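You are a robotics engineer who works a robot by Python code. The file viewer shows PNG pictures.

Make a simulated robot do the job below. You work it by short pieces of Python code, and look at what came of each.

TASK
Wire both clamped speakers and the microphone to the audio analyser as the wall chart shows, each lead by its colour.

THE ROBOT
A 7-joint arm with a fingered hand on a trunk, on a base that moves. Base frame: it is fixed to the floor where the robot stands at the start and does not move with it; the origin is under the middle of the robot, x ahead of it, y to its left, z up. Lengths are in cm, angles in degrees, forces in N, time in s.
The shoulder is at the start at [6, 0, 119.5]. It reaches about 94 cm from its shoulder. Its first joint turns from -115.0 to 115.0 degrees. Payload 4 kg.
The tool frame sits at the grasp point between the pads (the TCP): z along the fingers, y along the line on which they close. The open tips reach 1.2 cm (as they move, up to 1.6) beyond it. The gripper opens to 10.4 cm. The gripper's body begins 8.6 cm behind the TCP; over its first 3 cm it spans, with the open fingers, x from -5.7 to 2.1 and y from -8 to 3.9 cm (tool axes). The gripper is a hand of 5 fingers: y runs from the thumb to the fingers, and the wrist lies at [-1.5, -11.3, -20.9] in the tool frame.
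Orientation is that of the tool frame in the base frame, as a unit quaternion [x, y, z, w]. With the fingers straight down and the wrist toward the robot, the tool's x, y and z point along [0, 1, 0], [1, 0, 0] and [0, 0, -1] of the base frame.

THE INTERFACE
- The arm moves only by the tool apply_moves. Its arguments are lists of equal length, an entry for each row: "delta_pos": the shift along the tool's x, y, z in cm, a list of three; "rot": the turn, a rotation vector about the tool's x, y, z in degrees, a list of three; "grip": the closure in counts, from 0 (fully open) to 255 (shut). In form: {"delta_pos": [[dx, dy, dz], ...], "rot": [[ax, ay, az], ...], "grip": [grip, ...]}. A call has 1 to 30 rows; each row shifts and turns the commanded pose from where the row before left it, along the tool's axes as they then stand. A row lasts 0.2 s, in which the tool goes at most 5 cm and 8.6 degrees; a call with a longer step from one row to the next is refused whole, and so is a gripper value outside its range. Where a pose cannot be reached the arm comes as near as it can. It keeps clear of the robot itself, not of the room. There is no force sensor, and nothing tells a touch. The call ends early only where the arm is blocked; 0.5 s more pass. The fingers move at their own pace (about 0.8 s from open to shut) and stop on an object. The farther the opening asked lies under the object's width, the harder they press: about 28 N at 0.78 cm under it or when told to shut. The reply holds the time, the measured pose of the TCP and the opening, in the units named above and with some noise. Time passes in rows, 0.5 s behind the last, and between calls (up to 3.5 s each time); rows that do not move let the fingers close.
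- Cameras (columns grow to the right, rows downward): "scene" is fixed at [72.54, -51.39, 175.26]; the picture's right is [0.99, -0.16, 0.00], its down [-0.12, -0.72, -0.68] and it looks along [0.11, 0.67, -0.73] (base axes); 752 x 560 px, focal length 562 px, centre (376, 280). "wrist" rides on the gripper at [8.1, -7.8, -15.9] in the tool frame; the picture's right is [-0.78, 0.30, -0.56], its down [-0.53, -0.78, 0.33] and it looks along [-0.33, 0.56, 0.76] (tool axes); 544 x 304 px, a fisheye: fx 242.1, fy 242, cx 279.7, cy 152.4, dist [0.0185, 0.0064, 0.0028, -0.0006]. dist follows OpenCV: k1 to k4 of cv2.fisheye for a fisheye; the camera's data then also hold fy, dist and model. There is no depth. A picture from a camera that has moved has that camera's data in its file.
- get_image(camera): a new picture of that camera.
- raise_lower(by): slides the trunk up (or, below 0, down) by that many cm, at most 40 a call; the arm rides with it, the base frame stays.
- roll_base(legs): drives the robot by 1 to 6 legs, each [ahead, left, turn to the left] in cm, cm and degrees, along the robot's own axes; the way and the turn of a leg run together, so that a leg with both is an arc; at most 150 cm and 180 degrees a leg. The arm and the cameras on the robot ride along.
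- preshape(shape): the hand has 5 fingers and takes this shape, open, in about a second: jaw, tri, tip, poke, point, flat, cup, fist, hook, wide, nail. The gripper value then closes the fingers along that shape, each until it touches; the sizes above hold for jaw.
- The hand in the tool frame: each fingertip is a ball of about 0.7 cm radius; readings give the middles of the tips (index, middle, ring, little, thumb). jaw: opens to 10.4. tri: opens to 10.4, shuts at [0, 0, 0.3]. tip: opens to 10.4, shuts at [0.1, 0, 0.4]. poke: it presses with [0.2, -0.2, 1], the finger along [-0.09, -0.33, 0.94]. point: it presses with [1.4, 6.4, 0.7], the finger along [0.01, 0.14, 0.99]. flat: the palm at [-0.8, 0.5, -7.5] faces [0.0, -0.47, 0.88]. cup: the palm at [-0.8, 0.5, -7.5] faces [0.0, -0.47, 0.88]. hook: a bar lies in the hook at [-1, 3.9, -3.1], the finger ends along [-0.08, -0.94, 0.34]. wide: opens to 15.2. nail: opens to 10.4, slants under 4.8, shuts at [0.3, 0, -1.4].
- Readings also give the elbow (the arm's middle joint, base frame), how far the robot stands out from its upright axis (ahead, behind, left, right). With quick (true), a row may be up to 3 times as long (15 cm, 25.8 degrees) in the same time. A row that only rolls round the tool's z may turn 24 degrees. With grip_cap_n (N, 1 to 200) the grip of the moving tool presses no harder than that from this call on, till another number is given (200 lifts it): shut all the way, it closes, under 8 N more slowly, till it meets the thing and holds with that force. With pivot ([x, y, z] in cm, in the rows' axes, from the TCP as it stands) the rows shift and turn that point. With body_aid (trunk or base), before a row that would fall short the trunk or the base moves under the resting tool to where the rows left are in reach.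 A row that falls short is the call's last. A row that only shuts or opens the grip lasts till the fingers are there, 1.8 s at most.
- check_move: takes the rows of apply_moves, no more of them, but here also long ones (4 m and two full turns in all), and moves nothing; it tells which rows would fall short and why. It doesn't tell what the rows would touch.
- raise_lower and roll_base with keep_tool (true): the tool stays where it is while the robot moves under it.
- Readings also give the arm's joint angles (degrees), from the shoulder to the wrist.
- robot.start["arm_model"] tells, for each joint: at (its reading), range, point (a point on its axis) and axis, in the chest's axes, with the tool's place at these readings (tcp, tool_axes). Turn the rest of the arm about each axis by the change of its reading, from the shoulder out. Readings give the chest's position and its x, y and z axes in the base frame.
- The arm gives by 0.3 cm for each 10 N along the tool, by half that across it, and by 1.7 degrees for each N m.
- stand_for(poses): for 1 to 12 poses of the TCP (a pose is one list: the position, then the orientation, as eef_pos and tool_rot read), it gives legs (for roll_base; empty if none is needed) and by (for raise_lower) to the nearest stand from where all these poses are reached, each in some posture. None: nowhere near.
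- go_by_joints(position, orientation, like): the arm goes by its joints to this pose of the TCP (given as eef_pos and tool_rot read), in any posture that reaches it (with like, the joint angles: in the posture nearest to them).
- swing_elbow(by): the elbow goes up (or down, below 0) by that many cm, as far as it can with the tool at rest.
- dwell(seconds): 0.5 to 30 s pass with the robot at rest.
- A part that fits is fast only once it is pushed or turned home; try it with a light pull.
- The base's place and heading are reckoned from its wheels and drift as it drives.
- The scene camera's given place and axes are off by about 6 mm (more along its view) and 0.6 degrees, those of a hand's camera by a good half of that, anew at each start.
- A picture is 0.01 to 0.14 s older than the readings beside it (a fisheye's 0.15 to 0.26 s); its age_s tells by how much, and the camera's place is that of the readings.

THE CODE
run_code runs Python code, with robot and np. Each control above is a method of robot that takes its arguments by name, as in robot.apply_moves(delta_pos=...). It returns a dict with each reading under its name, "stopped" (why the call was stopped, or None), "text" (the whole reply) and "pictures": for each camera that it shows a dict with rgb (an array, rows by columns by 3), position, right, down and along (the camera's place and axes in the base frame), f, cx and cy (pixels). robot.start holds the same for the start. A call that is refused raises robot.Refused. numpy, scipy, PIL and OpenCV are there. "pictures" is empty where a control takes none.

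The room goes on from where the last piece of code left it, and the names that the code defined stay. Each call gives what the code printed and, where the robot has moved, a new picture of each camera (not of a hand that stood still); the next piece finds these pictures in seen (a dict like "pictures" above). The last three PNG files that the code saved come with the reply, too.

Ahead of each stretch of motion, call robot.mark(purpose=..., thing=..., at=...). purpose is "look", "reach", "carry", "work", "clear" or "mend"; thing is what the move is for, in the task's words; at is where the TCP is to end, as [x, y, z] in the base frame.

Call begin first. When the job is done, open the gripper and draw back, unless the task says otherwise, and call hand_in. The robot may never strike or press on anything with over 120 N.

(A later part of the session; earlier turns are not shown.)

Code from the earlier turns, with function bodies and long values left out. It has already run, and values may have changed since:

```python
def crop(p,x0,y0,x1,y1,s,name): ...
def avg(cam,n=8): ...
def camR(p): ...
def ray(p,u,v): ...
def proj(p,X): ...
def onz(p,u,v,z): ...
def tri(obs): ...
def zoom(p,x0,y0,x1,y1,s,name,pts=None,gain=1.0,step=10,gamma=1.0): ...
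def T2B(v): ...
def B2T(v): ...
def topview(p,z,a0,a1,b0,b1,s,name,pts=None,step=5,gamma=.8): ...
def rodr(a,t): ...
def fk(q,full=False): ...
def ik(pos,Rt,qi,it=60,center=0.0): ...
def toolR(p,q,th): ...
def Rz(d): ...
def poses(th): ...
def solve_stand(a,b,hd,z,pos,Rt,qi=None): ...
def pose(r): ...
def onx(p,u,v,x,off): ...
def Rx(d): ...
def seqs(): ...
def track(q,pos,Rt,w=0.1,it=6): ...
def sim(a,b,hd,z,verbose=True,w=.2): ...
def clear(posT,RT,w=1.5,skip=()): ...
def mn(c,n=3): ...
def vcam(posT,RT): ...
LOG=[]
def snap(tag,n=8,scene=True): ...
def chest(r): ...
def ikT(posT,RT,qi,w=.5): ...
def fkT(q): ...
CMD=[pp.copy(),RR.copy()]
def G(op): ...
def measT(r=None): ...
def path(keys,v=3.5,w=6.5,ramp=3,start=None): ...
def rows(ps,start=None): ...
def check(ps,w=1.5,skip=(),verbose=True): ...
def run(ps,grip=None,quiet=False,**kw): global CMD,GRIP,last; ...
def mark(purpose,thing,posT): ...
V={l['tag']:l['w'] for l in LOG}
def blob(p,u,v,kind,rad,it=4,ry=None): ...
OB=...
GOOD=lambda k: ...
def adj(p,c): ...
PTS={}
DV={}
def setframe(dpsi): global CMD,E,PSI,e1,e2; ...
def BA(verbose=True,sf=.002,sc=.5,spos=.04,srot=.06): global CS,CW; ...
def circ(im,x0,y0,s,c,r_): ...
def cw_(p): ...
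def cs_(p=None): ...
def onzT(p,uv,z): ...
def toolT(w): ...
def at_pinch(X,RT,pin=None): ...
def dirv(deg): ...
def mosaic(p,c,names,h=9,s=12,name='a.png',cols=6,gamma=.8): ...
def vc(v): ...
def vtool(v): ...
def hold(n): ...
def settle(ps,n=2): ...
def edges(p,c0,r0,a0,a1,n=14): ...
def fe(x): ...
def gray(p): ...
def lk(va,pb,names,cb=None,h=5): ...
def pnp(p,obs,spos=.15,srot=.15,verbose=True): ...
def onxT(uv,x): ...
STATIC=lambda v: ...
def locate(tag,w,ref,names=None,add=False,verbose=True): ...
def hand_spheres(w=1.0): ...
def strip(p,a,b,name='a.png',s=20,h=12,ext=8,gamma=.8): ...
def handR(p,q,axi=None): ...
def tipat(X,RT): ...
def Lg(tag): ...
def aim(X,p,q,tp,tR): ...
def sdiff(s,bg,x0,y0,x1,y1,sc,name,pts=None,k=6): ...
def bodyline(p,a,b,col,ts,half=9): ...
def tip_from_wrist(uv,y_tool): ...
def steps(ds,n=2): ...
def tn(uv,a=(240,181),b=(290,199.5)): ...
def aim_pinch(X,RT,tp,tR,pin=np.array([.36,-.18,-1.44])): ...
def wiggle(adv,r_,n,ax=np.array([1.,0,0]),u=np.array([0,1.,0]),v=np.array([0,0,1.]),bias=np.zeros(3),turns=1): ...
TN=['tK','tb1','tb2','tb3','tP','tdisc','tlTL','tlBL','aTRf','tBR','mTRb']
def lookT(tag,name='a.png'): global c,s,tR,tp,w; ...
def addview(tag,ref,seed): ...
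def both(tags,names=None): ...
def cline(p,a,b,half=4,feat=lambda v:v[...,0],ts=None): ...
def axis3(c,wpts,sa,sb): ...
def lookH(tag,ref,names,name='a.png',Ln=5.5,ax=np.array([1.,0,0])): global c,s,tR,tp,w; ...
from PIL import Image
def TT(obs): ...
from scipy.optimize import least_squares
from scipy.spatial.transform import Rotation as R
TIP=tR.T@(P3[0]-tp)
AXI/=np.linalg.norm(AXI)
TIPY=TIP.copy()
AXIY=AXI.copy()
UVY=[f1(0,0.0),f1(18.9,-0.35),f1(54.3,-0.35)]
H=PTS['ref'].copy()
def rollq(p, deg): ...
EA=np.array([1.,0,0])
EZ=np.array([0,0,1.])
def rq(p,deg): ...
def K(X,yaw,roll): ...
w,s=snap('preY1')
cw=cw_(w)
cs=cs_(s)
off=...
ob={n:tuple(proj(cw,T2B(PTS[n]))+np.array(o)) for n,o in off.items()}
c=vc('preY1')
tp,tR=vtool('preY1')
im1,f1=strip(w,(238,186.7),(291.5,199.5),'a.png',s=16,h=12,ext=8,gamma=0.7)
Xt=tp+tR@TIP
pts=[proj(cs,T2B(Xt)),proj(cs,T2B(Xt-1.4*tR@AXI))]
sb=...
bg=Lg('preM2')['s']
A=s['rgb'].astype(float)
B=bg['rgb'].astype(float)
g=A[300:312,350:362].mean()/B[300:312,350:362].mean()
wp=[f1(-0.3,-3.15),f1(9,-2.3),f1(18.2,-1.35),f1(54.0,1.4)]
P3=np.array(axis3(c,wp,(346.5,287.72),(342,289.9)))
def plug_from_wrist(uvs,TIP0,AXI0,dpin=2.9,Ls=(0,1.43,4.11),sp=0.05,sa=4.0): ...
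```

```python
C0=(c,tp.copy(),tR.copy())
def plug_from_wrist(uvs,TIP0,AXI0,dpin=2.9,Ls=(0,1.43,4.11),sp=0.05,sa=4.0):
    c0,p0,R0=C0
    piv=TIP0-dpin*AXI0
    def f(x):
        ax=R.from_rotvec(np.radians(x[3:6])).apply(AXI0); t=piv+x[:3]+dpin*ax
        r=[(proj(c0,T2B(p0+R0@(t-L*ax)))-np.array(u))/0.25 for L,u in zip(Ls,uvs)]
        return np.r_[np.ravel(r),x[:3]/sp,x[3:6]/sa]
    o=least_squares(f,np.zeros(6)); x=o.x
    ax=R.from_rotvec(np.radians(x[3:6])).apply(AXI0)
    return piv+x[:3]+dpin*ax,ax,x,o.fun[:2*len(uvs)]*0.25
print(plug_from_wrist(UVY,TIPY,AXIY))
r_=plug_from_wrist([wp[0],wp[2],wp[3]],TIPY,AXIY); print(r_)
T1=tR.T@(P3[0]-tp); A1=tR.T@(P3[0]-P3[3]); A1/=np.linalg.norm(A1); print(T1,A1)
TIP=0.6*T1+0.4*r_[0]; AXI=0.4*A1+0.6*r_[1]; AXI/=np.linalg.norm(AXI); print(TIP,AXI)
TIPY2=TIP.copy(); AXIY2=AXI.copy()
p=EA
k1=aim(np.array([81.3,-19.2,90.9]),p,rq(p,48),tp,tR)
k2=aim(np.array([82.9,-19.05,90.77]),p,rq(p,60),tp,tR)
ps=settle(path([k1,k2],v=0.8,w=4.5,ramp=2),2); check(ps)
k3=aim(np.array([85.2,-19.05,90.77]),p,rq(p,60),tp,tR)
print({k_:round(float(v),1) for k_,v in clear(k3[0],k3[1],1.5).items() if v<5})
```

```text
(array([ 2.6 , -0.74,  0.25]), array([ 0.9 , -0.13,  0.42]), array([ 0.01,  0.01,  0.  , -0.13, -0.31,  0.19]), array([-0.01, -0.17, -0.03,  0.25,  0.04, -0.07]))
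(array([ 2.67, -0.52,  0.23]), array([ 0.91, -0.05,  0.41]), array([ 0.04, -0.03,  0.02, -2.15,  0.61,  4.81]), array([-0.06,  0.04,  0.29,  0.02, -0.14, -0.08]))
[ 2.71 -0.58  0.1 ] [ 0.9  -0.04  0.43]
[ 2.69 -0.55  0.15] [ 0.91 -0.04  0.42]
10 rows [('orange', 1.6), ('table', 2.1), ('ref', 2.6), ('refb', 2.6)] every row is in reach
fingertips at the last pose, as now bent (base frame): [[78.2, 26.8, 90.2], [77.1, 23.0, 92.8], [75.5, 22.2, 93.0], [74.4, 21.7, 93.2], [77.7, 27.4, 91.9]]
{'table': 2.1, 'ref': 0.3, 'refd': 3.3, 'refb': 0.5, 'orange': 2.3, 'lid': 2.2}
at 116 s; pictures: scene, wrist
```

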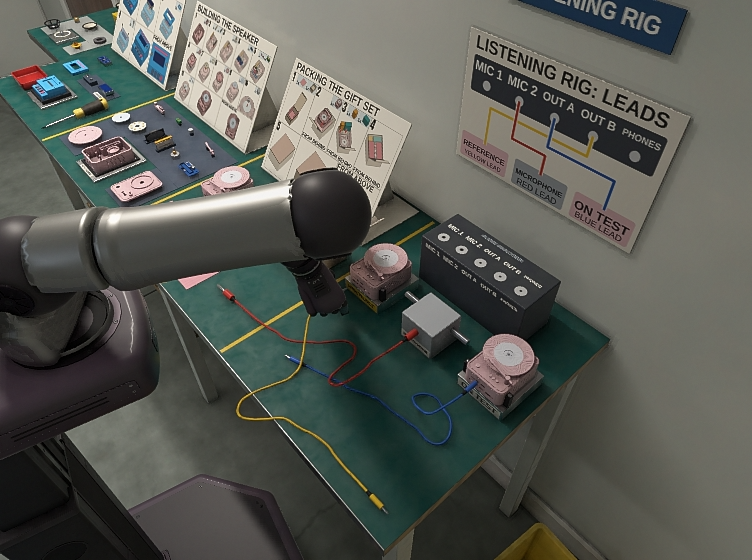

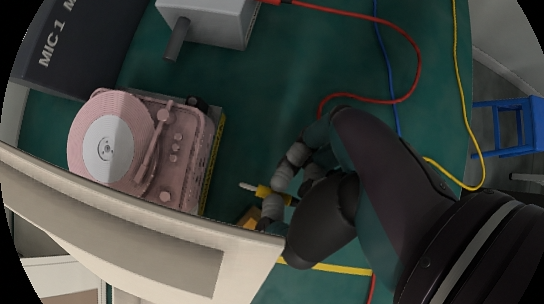

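```python
mark('carry','yellow lead plug to the reference speaker',ps[-1][0])
run(ps,255,grip_cap_n=12)
w,s=snap('preY2')
RN3=['rK','rb1','rb2','rb3','rP','rdisc','ref']
cw=cw_(w)
Image.fromarray(np.clip(255*(w['rgb']/255.)**0.8,0,255).astype(np.uint8)).resize((1360,760),Image.LANCZOS).save('a.png')
try:
    c,tp,tR=locate('preY2',w,'preY1',RN3)
except Exception as e:
    print(e); c=cw
im=mosaic(w,c,RN3+['rlTR','rlBR','rlTL','aTLf','gFR','hinge','oR'],h=12,s=9,name='b.png',cols=6)
im1,f1=strip(w,(238,186.7),(291.5,199.5),'c.png',s=14,h=14,ext=22,gamma=0.7)
```

```text
t 117.9 at [ 80.38 -18.52  90.01] err [-0.08 -0.02  0.02] [-0.03 -0.01 -0.16] open 0.17 tips [0.44, 0.51, -1.34] [0.3, -1.28, -1.51] q [41.2, 84.7, 48.6, 104.4, 76.3, -22.9, -10.0] trunk [34.23, -2.44, 129.39]
operands could not be broadcast together with shapes (0,) (3,)
at 118 s; pictures: scene, wrist, a.png, b.png, c.png
```

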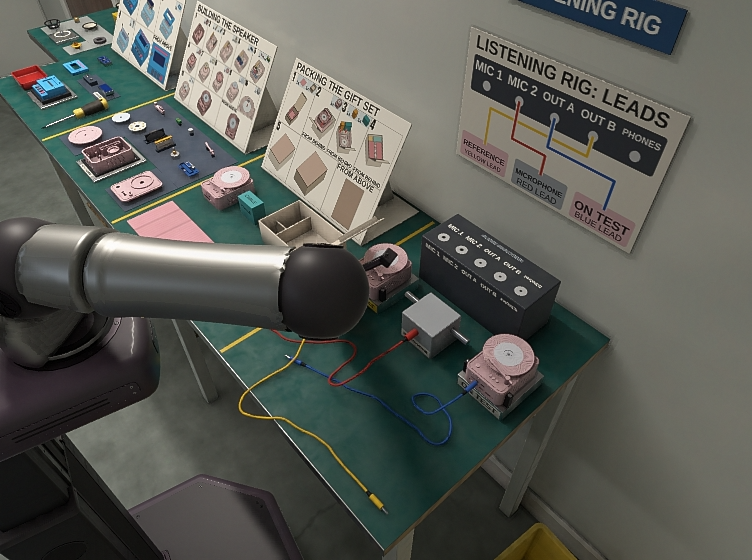

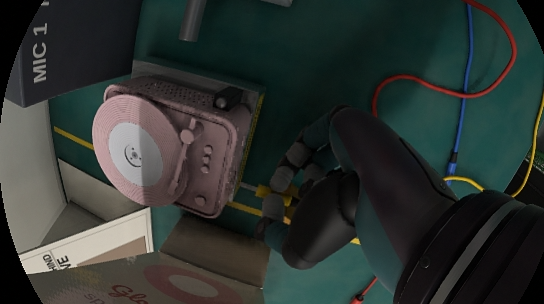

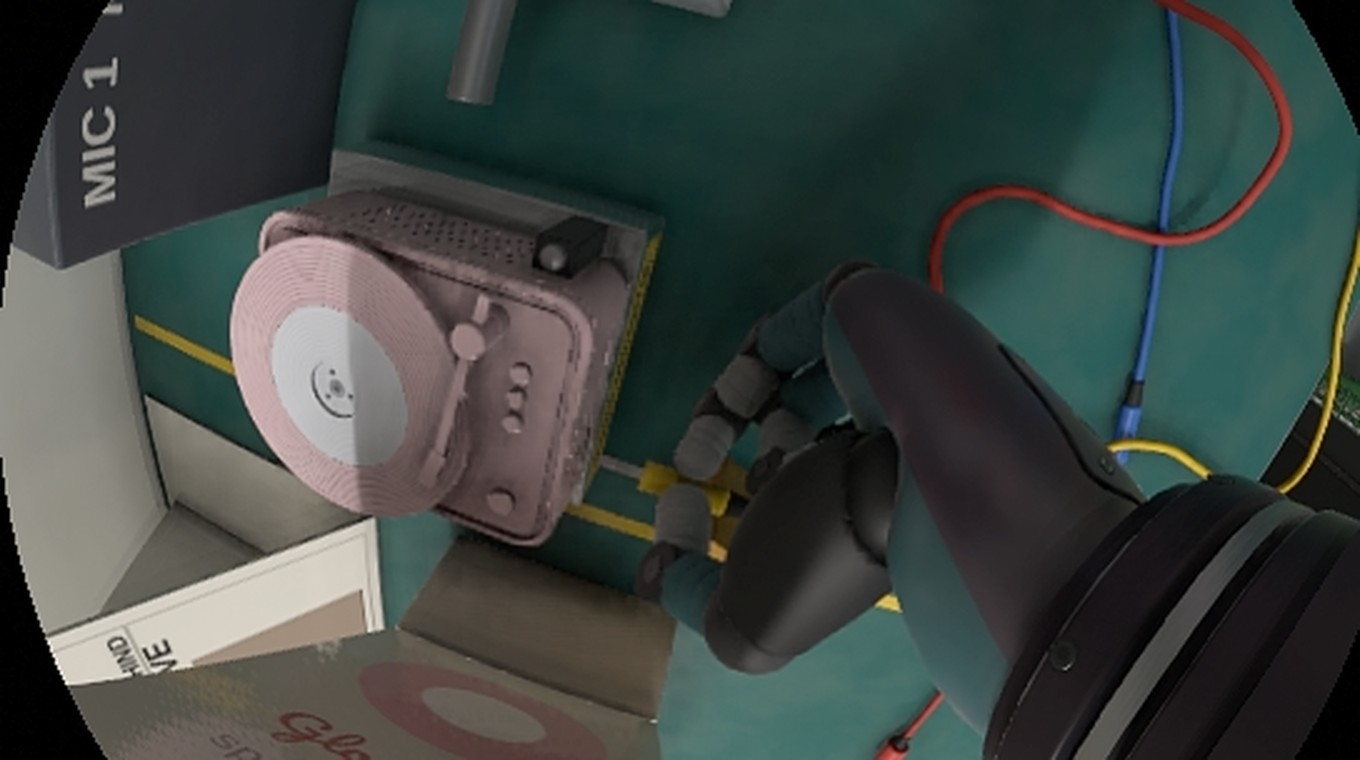

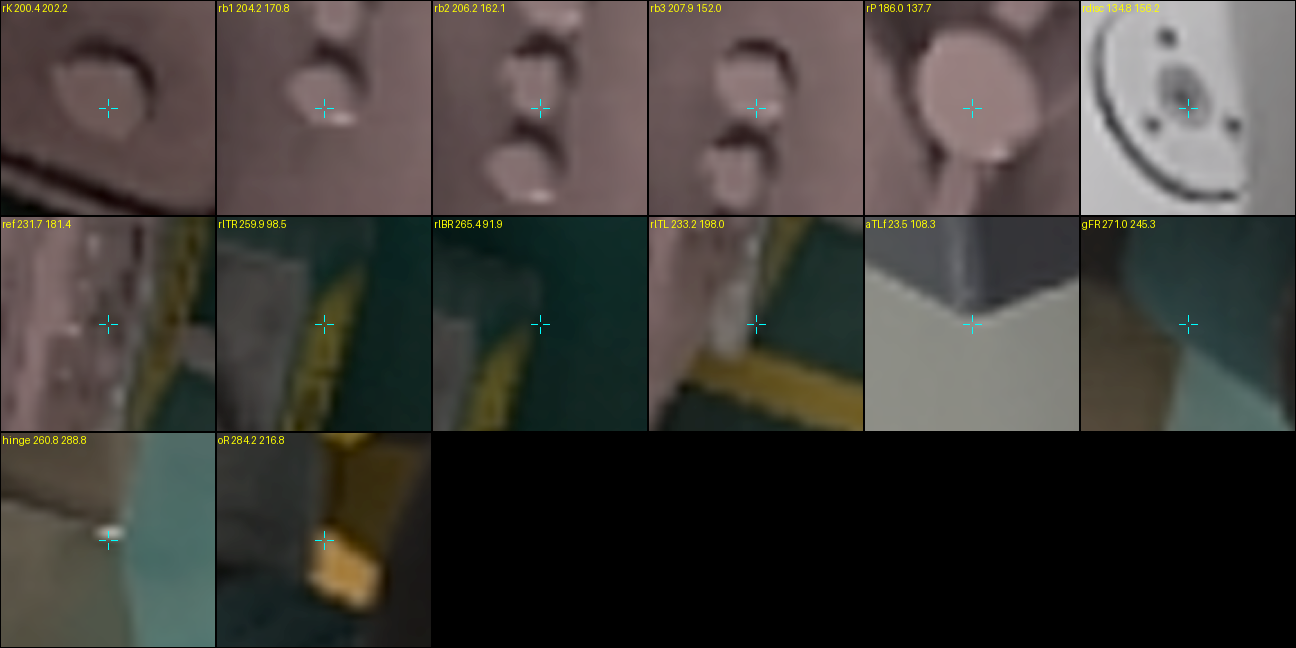

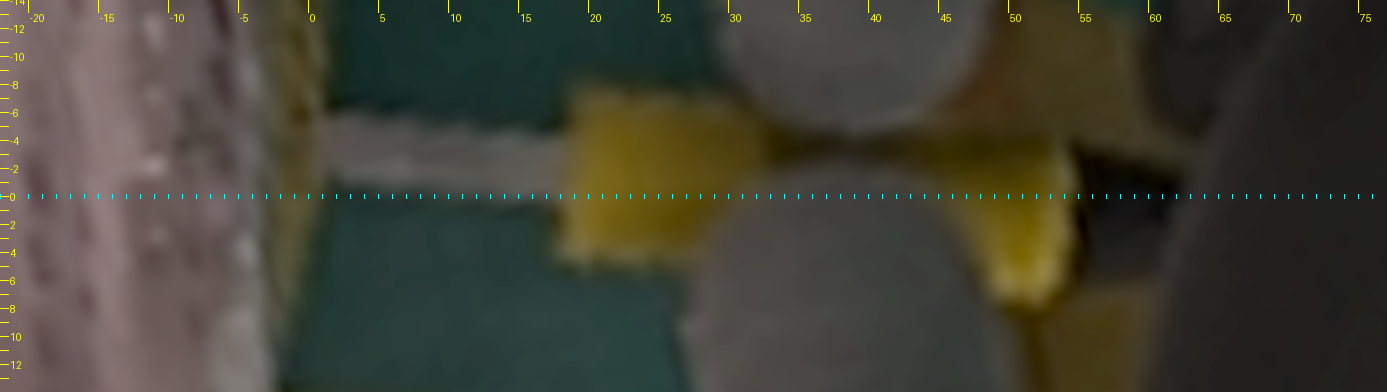

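```python
off={'rK':(-1.1,-1.0),'rb1':(-0.45,-1.35),'rb2':(-0.8,-2.3),'rb3':(-0.65,-2.2),'rP':(0.65,-1.45),'rdisc':(-0.45,-1.35),'aTLf':(-0.7,-0.9),'hinge':(0.2,-0.8)}
ob={n:tuple(proj(cw,T2B(PTS[n]))+np.array(o)) for n,o in off.items()}
V['preY2']=w; OB['preY2']=ob; DV['preY2']=pnp(w,ob)
c=vc('preY2'); tp,tR=vtool('preY2'); print('tool-CMD',tp-CMD[0])
print({n:np.round(np.array(ob[n])-proj(c,T2B(PTS[n])),1).tolist() for n in ob})
# refine the knob landmarks from both wrist views and the scene
c1=vc('preY1')
for n in ['rK','rb1','rb2','rb3','rP','rdisc','aTLf']:
    r_=tri([(c1,*OB['preY1'][n]),(c,*ob[n])]); print(n,B2T(r_[0])-PTS[n],r_[1])
r_=plug_from_wrist([f1(-0.2,-3.7),f1(18.2,-1.6),f1(54.2,1.9)],TIP,AXI); print(r_)
print('tip',tp+tR@r_[0],'axis',tR@r_[1],'hole',H)
print('view dir',(tp+tR@r_[0]-B2T(c['position']))/np.linalg.norm(tp+tR@r_[0]-B2T(c['position'])))
```

```text
pnp 8 rms 0.46 [ 0.01  0.11  0.03 -0.04  0.04  0.14] [('rP', [-1.2, -0.3])]
tool-CMD [-0.05  0.08  0.05]
{'rK': [-0.7, 0.3], 'rb1': [0.0, 0.2], 'rb2': [-0.3, -0.7], 'rb3': [-0.1, -0.6], 'rP': [1.2, 0.3], 'rdisc': [0.1, -0.1], 'aTLf': [-0.1, 0.3], 'hinge': [0.2, 0.1]}
rK [0.02 0.   0.05] [0.01, 0.01]
rb1 [-0.    0.04 -0.04] [0.01, 0.01]
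rb2 [ 0.04 -0.02 -0.04] [0.0, 0.0]
rb3 [ 0.03 -0.03 -0.01] [0.01, 0.01]
rP [-0.07 -0.   -0.01] [0.01, 0.01]
rdisc [ 0.04  0.04 -0.06] [0.0, 0.0]
aTLf [ 0.02  0.02 -0.  ] [0.0, 0.0]
(array([ 2.68, -0.49,  0.2 ]), array([ 0.9 , -0.01,  0.44]), array([ 0.01, -0.02,  0.  , -0.76, -1.13,  1.53]), array([-0.1 , -0.01,  0.27,  0.05, -0.14, -0.06]))
tip [ 82.94 -19.05  90.84] axis [ 1.   -0.   -0.04] hole [ 83.55 -19.05  90.77]
view dir [ 0.11  0.58 -0.8 ]
at 118 s; pictures: none, as the robot has not moved
```

```python
TIP=r_[0].copy(); AXI=r_[1].copy()
qd=rq(EA,60)
k1=aim(np.array([83.25,-19.05,90.77]),EA,qd,tp,tR)
ps=[k1]+[(k1[0]+np.array([d,0,0]),k1[1]) for d in (0.25,0.5,0.8)]
ps=settle(ps,1)
mark('work','yellow lead plug into the reference speaker',ps[-1][0])
run(ps,255,grip_cap_n=15)
def lookY(tag,ref='preY2',names=('rK','rb1','rb2','rb3','rP','rdisc','aTLf','hinge')):
    global w,s,c,tp,tR,f1
    w,s=snap(tag)
    c,tp,tR=locate(tag,w,ref,list(names))
    im1,f1=strip(w,(238,186.7),(291.5,199.5),'c.png',s=14,h=14,ext=22,gamma=0.7)
    print('tip if unmoved',tp+tR@TIP,'hole px t,n',tn(proj(c,T2B(H)),(238,186.7),(291.5,199.5)))
lookY('inY1')
```

```text
t 119.2 at [ 81.47 -18.5   89.75] err [-0.13  0.   -0.08] [ 0.14 -0.01 -0.1 ] open 0.05 tips [0.44, 0.51, -1.34] [0.3, -1.28, -1.51] q [41.3, 86.1, 48.7, 103.0, 72.3, -21.4, -8.2] trunk [34.22, -2.46, 129.39]
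pnp 4 rms 0.27 [ 0.06  0.12  0.07 -0.02 -0.03  0.03] []
tool-CMD [-0.13  0.07 -0.07] [ 0.2  -0.05 -0.03]
tip if unmoved [ 83.98 -19.07  90.65] hole px t,n [ 4.95 -1.93]
at 119 s; pictures: scene, wrist, c.png
```

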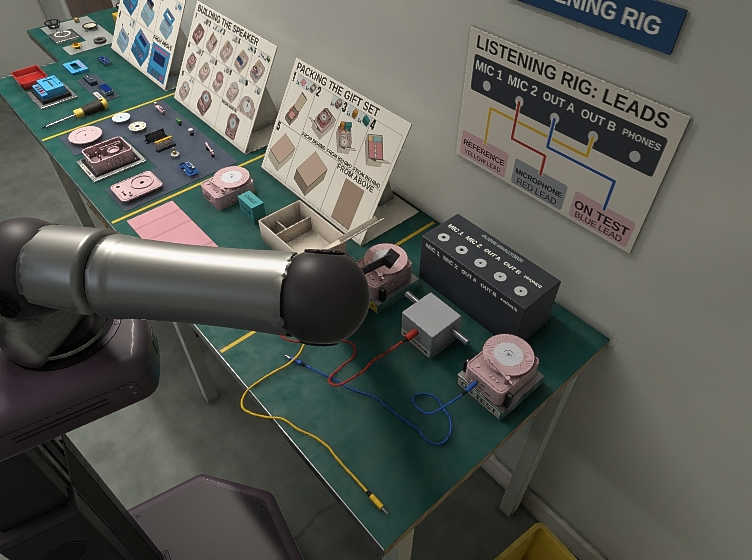

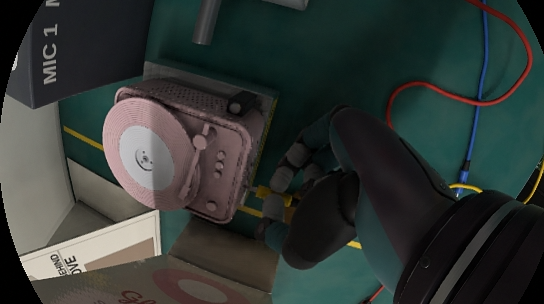

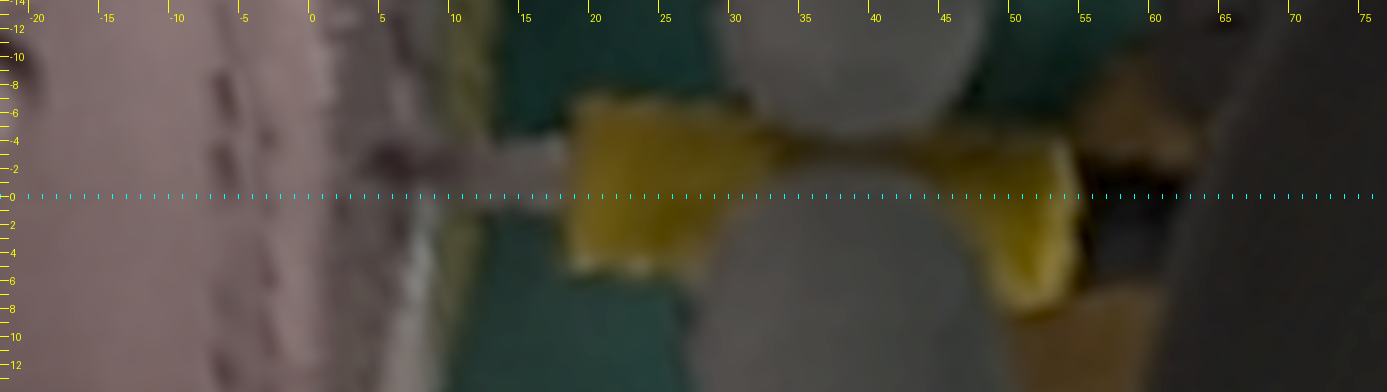

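```python
ps=steps([(0.3,0.04,0.06),(0.3,0.0,0.0),(0.25,0.02,-0.02),(0.25,0.02,-0.02)],2)
mark('work','yellow lead plug into the reference speaker',ps[-1][0])
run(ps,255,grip_cap_n=18)
lookY('inY2')
```

```text
t 120.5 at [ 82.3  -18.48  89.84] err [-0.4  -0.06 -0.01] [ 0.07 -0.15 -0.06] open 0.07 tips [0.44, 0.51, -1.34] [0.27, -1.32, -1.54] q [39.9, 85.8, 48.5, 101.3, 75.3, -20.8, -10.3] trunk [34.04, -2.49, 129.41]
pnp 2 rms 0.17 [ 0.03  0.11 -0.02 -0.09 -0.    0.05] []
tool-CMD [-0.42  0.03  0.04] [0.26 0.13 0.03]
tip if unmoved [ 84.79 -19.03  90.77] hole px t,n [15.89 -2.18]
at 121 s; pictures: scene, wrist, c.png
```

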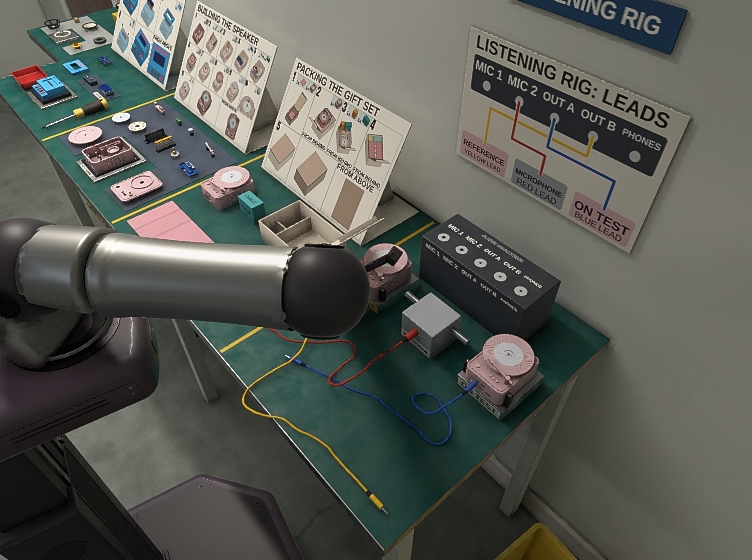

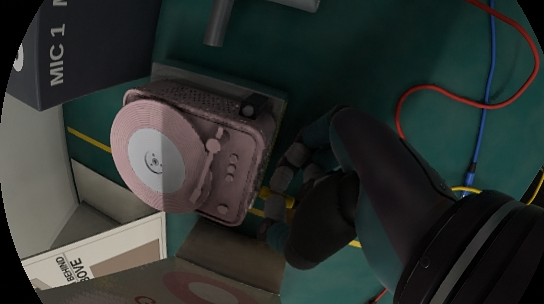

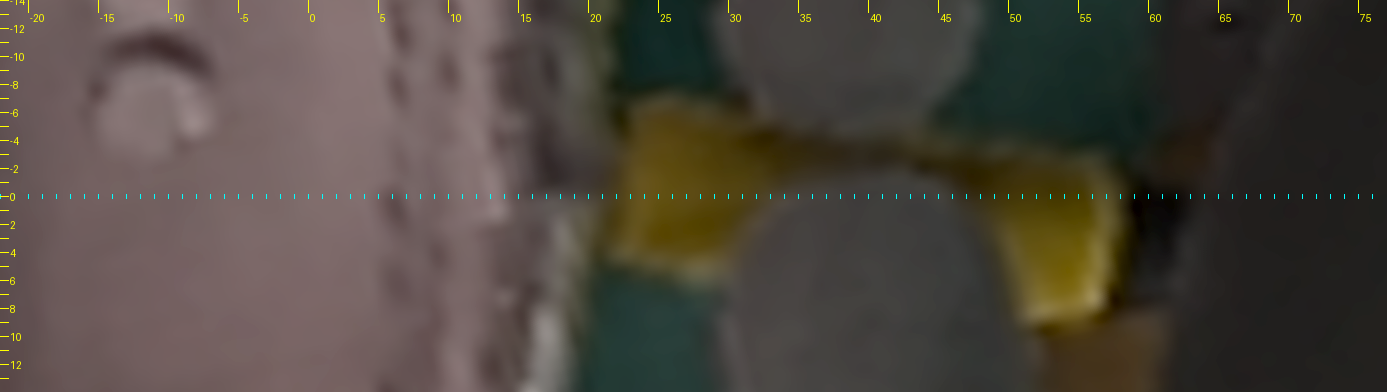

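```python
ps=steps([(0.0,0,0),(0.2,0.02,0.0)],2)
run(ps,255,grip_cap_n=26)
lookY('inY3')
```

```text
t 121.4 at [ 82.41 -18.5   89.85] err [-0.49 -0.1   0.  ] [ 0.07 -0.15 -0.06] open 0.06 tips [0.44, 0.51, -1.34] [0.27, -1.32, -1.54] q [39.7, 85.8, 48.4, 101.0, 75.8, -20.8, -10.6] trunk [34.0, -2.52, 129.41]
pnp 2 rms 0.18 [ 0.12 -0.01 -0.03 -0.07  0.01  0.08] []
tool-CMD [-0.5   0.02 -0.01] [ 0.17  0.04 -0.  ]
tip if unmoved [ 84.91 -19.02  90.73] hole px t,n [17.4  -1.74]
at 121 s; pictures: scene, wrist, c.png
```

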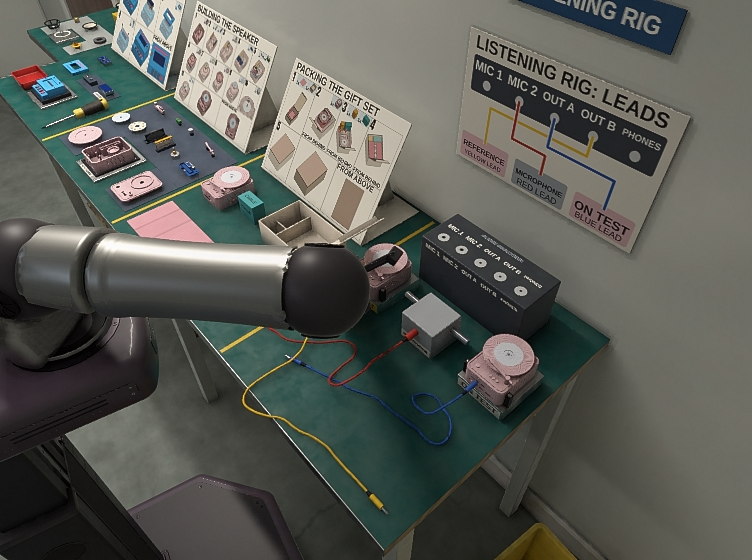

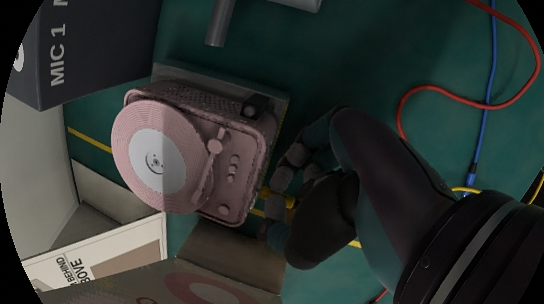

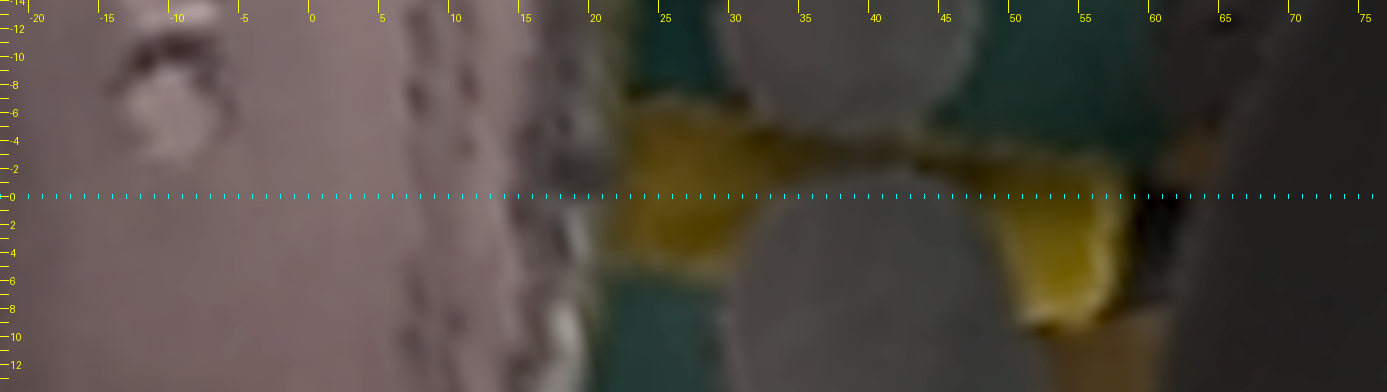

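```python
ps=steps([(0.2,0.02,0.0),(0.2,0.02,0.0)],2)
run(ps,255,grip_cap_n=28)
lookY('inY4')
```

```text
t 122.3 at [ 82.9  -18.3   89.81] err [-0.4   0.06 -0.04] [ 0.07 -0.15 -0.06] open 0.04 tips [0.44, 0.51, -1.34] [0.24, -1.23, -1.49] q [39.2, 85.8, 48.4, 100.4, 77.1, -20.6, -11.7] trunk [34.02, -2.52, 129.41]
pnp 2 rms 0.15 [-0.04  0.06 -0.   -0.07 -0.01  0.05] []
tool-CMD [-0.48 -0.01 -0.01] [ 0.21 -0.01  0.05]
tip if unmoved [ 85.32 -19.    90.73] hole px t,n [22.94 -1.3 ]
at 122 s; pictures: scene, wrist, c.png
```

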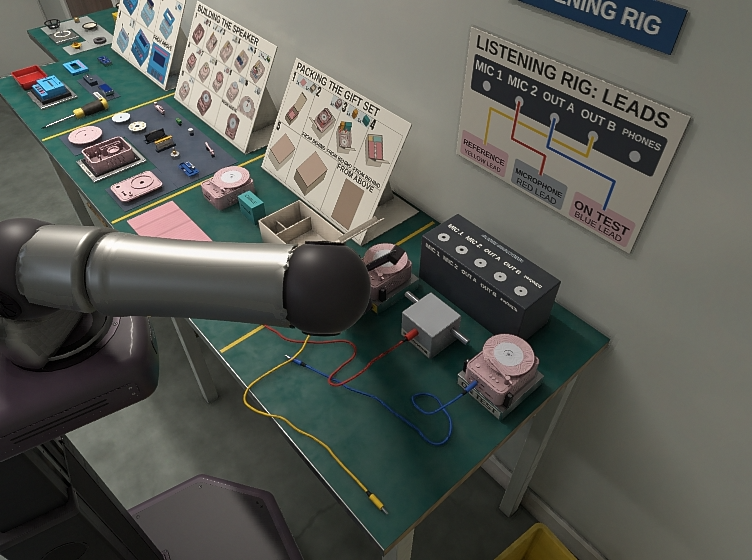

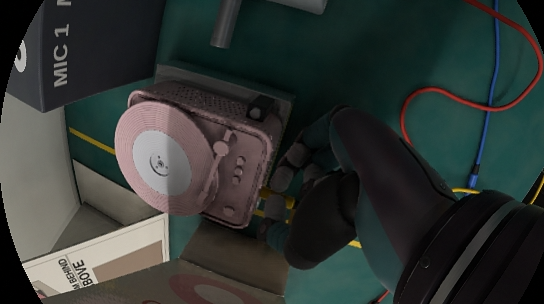

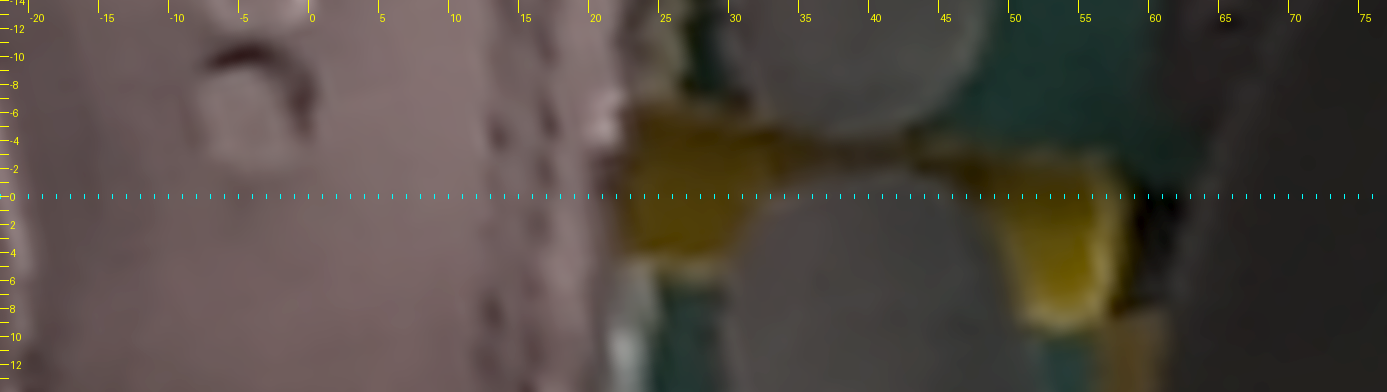

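```python
ps=steps([(0.15,0.0,0.0),(0,0,0),(-0.3,-0.02,0.0),(-0.25,-0.02,0),(-0.2,-0.02,0)],2)
run(ps,255,grip_cap_n=28)
lookY('inY5')
```

```text
t 123.8 at [ 82.72 -18.34  89.85] err [0.02 0.08 0.  ] [ 0.19 -0.14 -0.15] open 0.0 tips [0.44, 0.51, -1.34] [0.22, -1.23, -1.43] q [39.6, 85.5, 48.4, 101.0, 75.9, -20.6, -10.7] trunk [34.22, -2.35, 129.51]
pnp 2 rms 0.15 [-0.04  0.02 -0.08 -0.06 -0.03  0.06] []
tool-CMD [ 0.07 -0.01  0.08] [ 0.13 -0.03 -0.01]
tip if unmoved [ 85.27 -19.06  90.82] hole px t,n [22.34 -1.42]
at 124 s; pictures: scene, wrist, c.png
```

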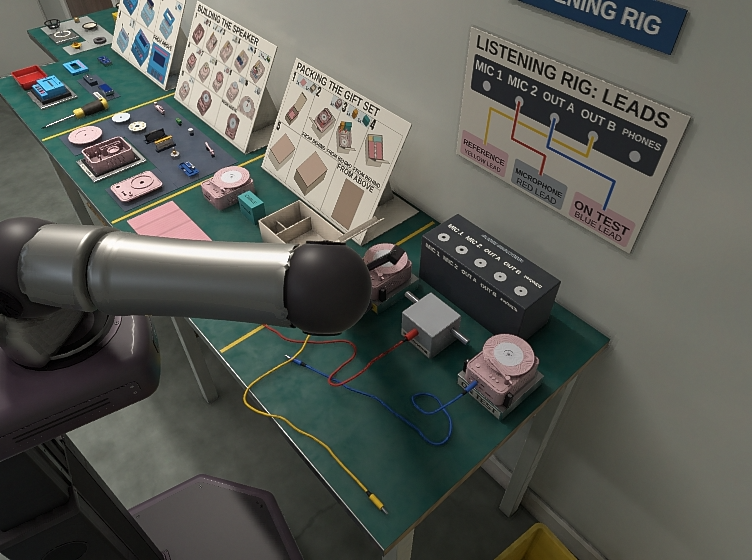

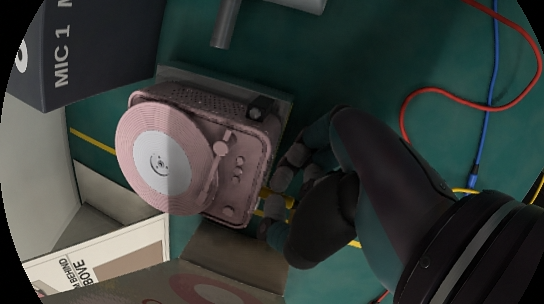

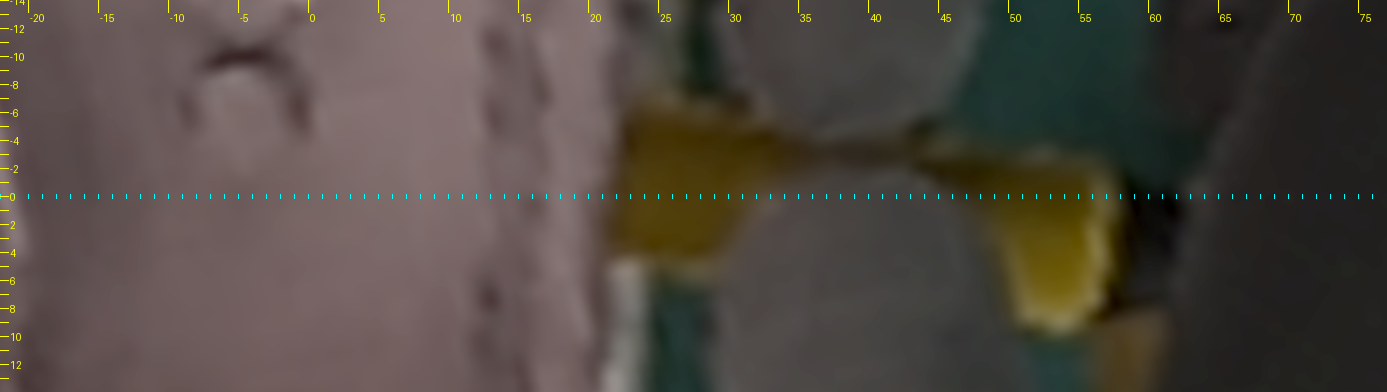

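```python
from PIL import ImageDraw
tags=['preT3','inT1','inT2','inT3','inT4','inT5','inT6','inT7','inT8','inT9','inT10']
ims=[]
for t_ in tags:
    L=Lg(t_); a_,b_=vtool(t_); r_=L['r']; F=np.array(r_['fingertips'])
    m=measT(r_)
    print(t_,'tool',a_,'x',b_[:,0],'y',b_[:,1],'open',r_['opening'],'idx',a_+b_@F[0],'th',a_+b_@F[4],'hole',tn(proj(vc(t_),T2B(PTS['tst'])),(238,186.7),(291.5,199.5)))
    im,_=strip(L['w'],(238,186.7),(291.5,199.5),'x.png',s=7,h=16,ext=16,gamma=0.7)
    im=Image.open('x.png').copy(); ImageDraw.Draw(im).text((5,15),t_,fill=(255,0,0)); ims.append(im)
W_,H_=ims[0].size
M=Image.new('RGB',(W_*2,H_*6))
for i,im in enumerate(ims): M.paste(im,((i%2)*W_,(i//2)*H_))
M.save('a.png')
zoom(s,455,365,495,400,24,'b.png',gamma=0.75,step=5)
```

```text
preT3 tool [ 80.68 -52.43  89.94] x [0.83 0.01 0.55] y [ 0.01 -1.   -0.  ] open 0.21 idx [ 80.31 -53.17  91.29] th [ 80.13 -51.35  91.35] hole [-4.71 -3.08]
inT1 tool [ 81.56 -52.44  89.97] x [0.83 0.01 0.55] y [ 0.01 -1.   -0.01] open 0.21 idx [ 81.19 -53.18  91.32] th [ 81.02 -51.37  91.38] hole [ 6.28 -1.77]
inT2 tool [ 82.72 -52.53  89.83] x [0.83 0.02 0.55] y [ 0.02 -1.    0.  ] open 0.13 idx [ 82.63 -53.28  91.27] th [ 81.95 -51.45  91.19] hole [20.45 -0.31]
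inT3 tool [ 81.38 -52.41  89.68] x [0.83 0.01 0.55] y [ 0.02 -1.   -0.  ] open 1.71 idx [ 80.91 -54.03  90.97] th [ 80.64 -50.8   91.06] hole [ 3.28 -4.02]
inT4 tool [ 80.14 -52.38  89.5 ] x [0.87 0.05 0.49] y [ 0.05 -1.    0.  ] open 0.13 idx [ 79.85 -52.95  90.94] th [ 79.6  -51.29  90.91] hole [-11.75  -9.69]
inT5 tool [ 80.95 -52.35  89.38] x [0.87 0.05 0.48] y [ 0.05 -1.   -0.  ] open 0.2 idx [ 80.76 -53.18  90.66] th [ 80.14 -51.33  90.83] hole [-1.84 -9.05]
inT6 tool [ 81.22 -52.44  89.33] x [0.87 0.05 0.49] y [ 0.05 -1.   -0.  ] open 0.27 idx [ 81.03 -53.26  90.61] th [ 80.38 -51.39  90.74] hole [ 1.29 -7.77]
inT7 tool [ 81.1  -52.34  89.38] x [0.87 0.05 0.49] y [ 0.06 -1.   -0.  ] open 0.19 idx [ 80.92 -53.16  90.66] th [ 80.33 -51.3   90.76] hole [ 0.22 -8.95]
inT8 tool [ 81.42 -52.44  89.45] x [ 0.86 -0.15  0.48] y [-0.17 -0.99 -0.  ] open 0.17 idx [ 81.11 -53.09  90.92] th [ 80.91 -51.25  90.83] hole [ 4.67 -1.05]
inT9 tool [ 81.3  -52.4   89.51] x [ 0.86 -0.15  0.49] y [-0.17 -0.99  0.  ] open 0.14 idx [ 80.99 -53.05  90.98] th [ 80.92 -51.07  90.9 ] hole [ 3.19 -1.13]
inT10 tool [ 81.48 -52.44  89.4 ] x [ 0.86 -0.15  0.48] y [-0.17 -0.99  0.  ] open 0.16 idx [ 81.12 -53.02  90.76] th [ 80.92 -51.22  90.73] hole [ 5.35 -1.39]
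at 124 s; pictures: x.png, a.png, b.png
```

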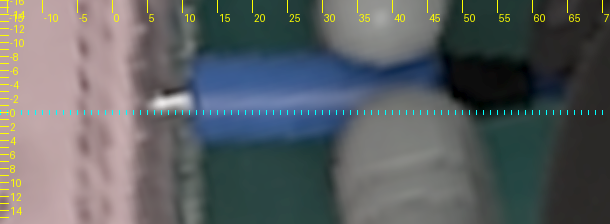

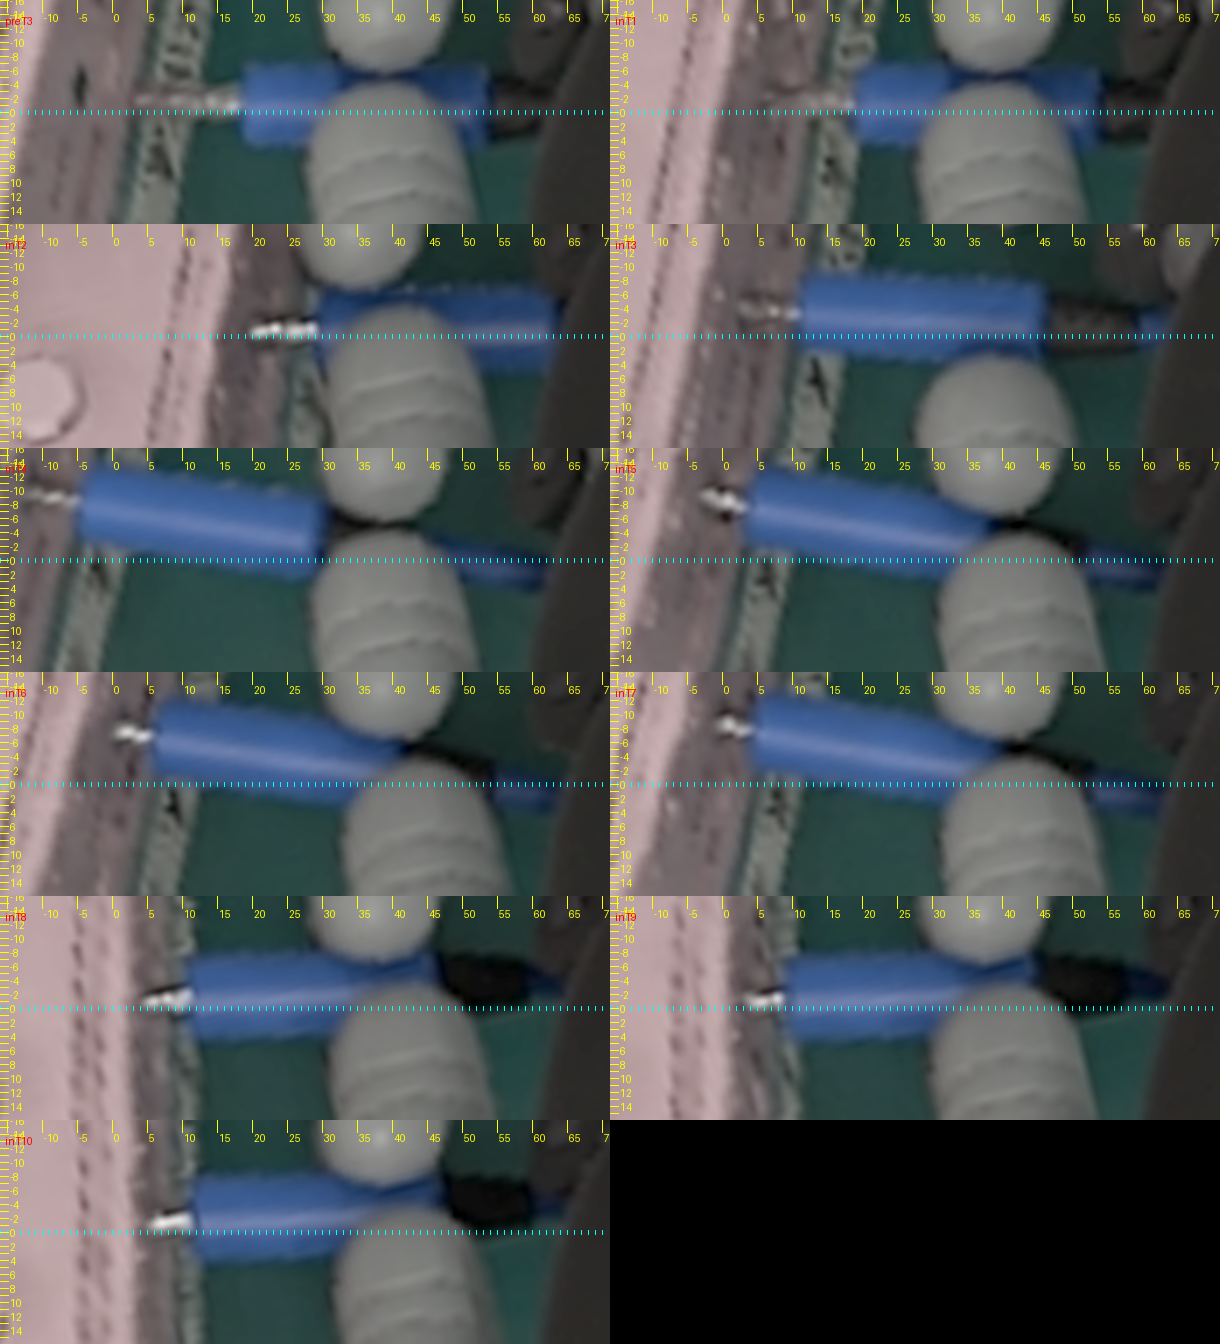

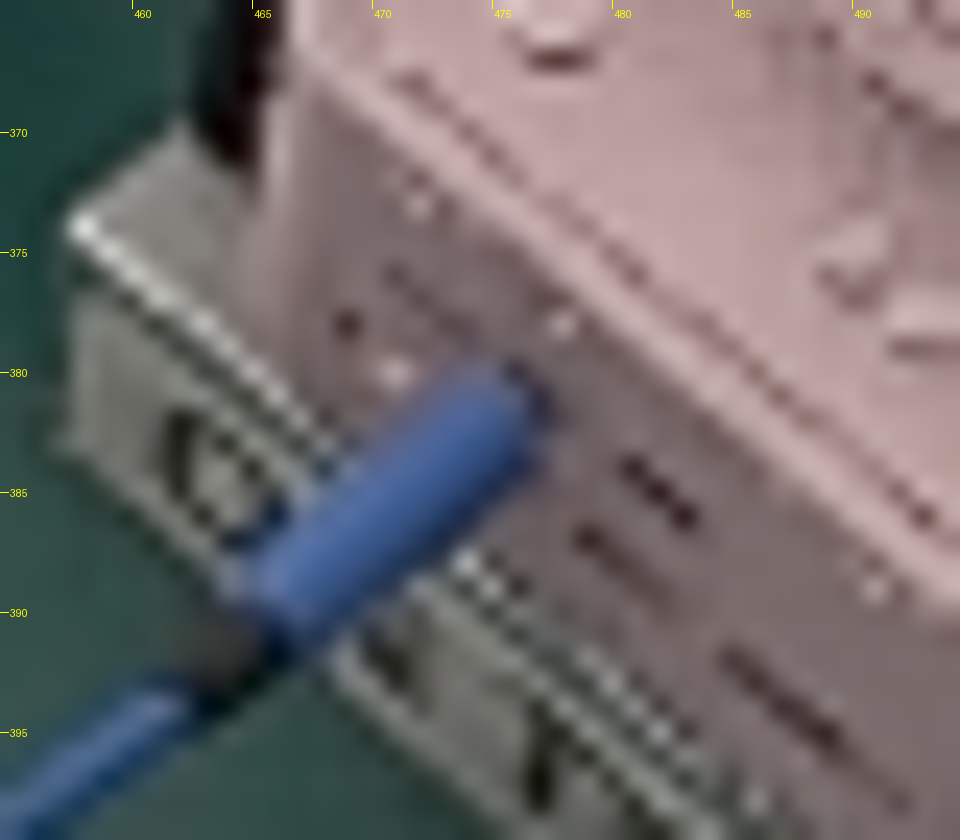

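```python
qd=rq(EA,60)
P0,R0=CMD[0].copy(),CMD[1].copy()
mark('clear','yellow lead plug in the reference speaker',P0+2.5*qd-2*EA)
run(steps([(0.12,0,0)],0),208)
RB=toolR(dirv(-6),EZ,26)
hov=at_pinch(np.array([81.2,-52.05,93.6]),RB)
ka=(P0+1.6*qd+np.array([-0.4,0,0.3]),R0)
kb=(P0+4.0*qd+np.array([-3.0,0,2.0]),R0)
kc=at_pinch(np.array([76.5,-35,99]),toolR(dirv(-3),rq(dirv(-3),30),26))
kd=at_pinch(np.array([79.5,-49,97.5]),toolR(dirv(-6),rq(dirv(-6),4),26))
ps=settle(path([ka,kb,kc,kd,hov],v=3.2,w=6,ramp=3),2)
check(ps)
w,s=snap('relY')
im1,f1=strip(w,(238,186.7),(291.5,199.5),'c.png',s=12,h=22,ext=22,gamma=0.7)
```

```text
t 124.6 at [ 82.7  -18.29  89.9 ] err [-0.12  0.13  0.05] [ 0.14 -0.01 -0.1 ] open 1.8 tips [0.34, 1.34, -1.22] [0.18, -2.0, -1.39] q [39.5, 85.4, 48.4, 100.9, 76.6, -20.6, -11.1] trunk [34.17, -2.39, 129.51]
18 rows [('ref', 0.5), ('refb', 0.8), ('table', 2.4), ('orange', 2.8)] every row is in reach
fingertips at the last pose, as now bent (base frame): [[96.6, -1.4, 95.2], [93.3, -1.1, 98.5], [91.5, -1.8, 98.5], [90.3, -2.3, 98.5], [95.0, 1.7, 95.2]]
at 125 s; pictures: scene, wrist, c.png
```

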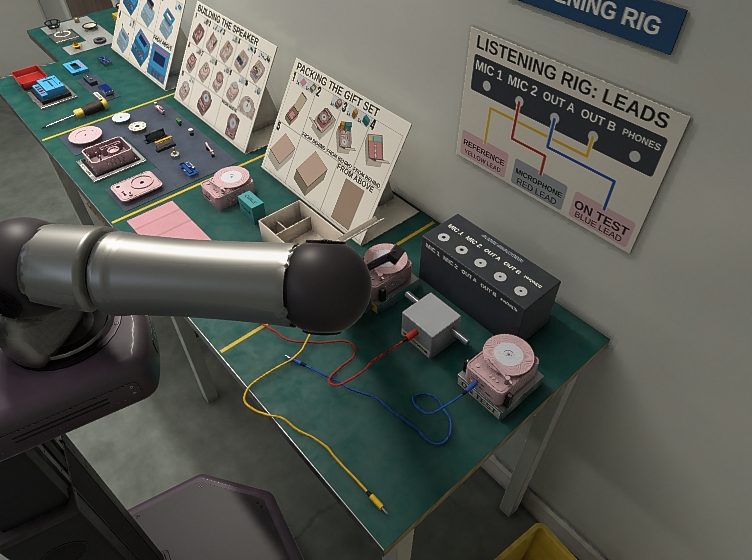

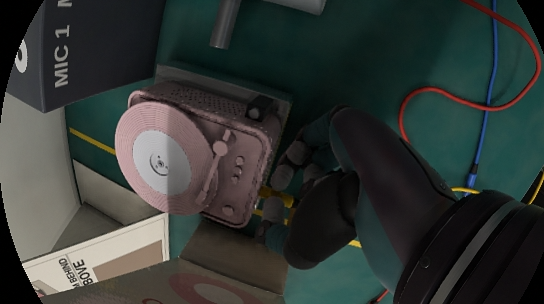

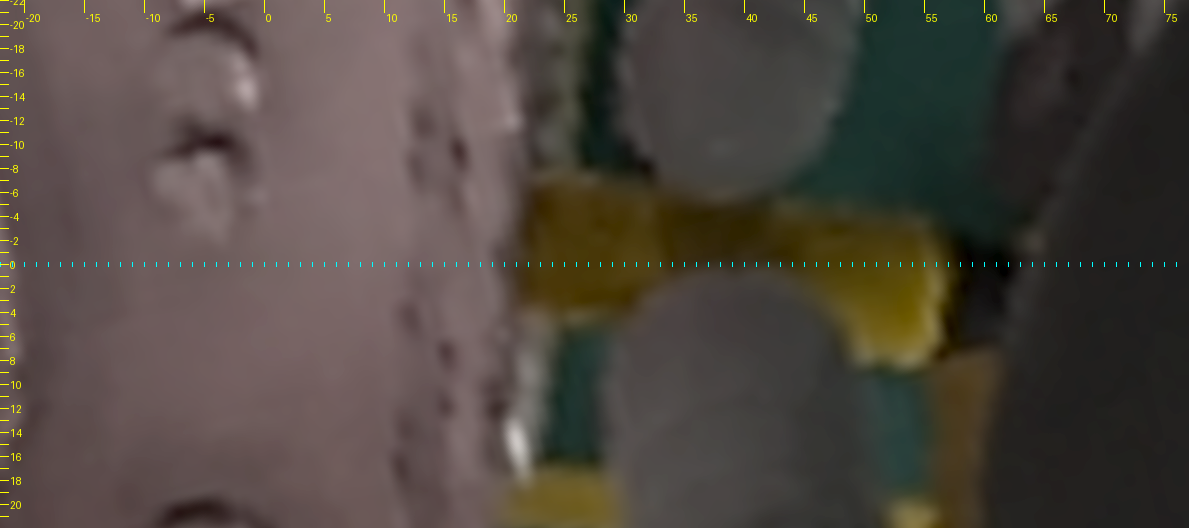

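```python
n1=5
run(ps[:n1],208,quiet=True) if False else None
mark('reach','blue lead plug in the speaker on test',ps[-1][0])
run(ps,208)
w,s=snap('hovT')
c,tp,tR=locate('hovT',w,'preT1',TN)
im=mosaic(w,c,['tK','tb1','tb2','tb3','tP','tdisc','tlTL','tlBL','tlTR','tlBR','tst','tO'],h=12,s=9,name='b.png',cols=6)
Ht=PTS['tst']
ua=proj(c,T2B(Ht)); ub=proj(c,T2B(Ht-4*EA))
im1,f1=strip(w,ua,ub,'a.png',s=18,h=12,ext=8,gamma=0.7)
cs=cs_(s); sa=proj(cs,T2B(Ht)); sb=proj(cs,T2B(Ht-4*EA))
im2,f2=strip(s,sa,sb,'c.png',s=34,h=6,ext=5,gamma=0.7)
print(np.linalg.norm(ub-ua),np.linalg.norm(sb-sa))
```

```text
t 128.3 at [ 81.02 -51.99  93.72] err [-0.    0.14 -0.11] [0.22 0.02 0.07] open 1.97 tips [0.34, 1.7, -1.4] [0.13, -1.76, -1.45] q [40.0, 70.4, 32.1, 98.1, 52.4, -52.5, -4.3] trunk [34.17, -2.41, 129.57]
pnp 2 rms 0.08 [ 0.1   0.03 -0.    0.04 -0.03 -0.03] []
tool-CMD [-0.04  0.06 -0.11] [ 0.17 -0.02  0.08]
44.21908202628491 20.05252151873608
at 128 s; pictures: scene, wrist, b.png, a.png, c.png
```

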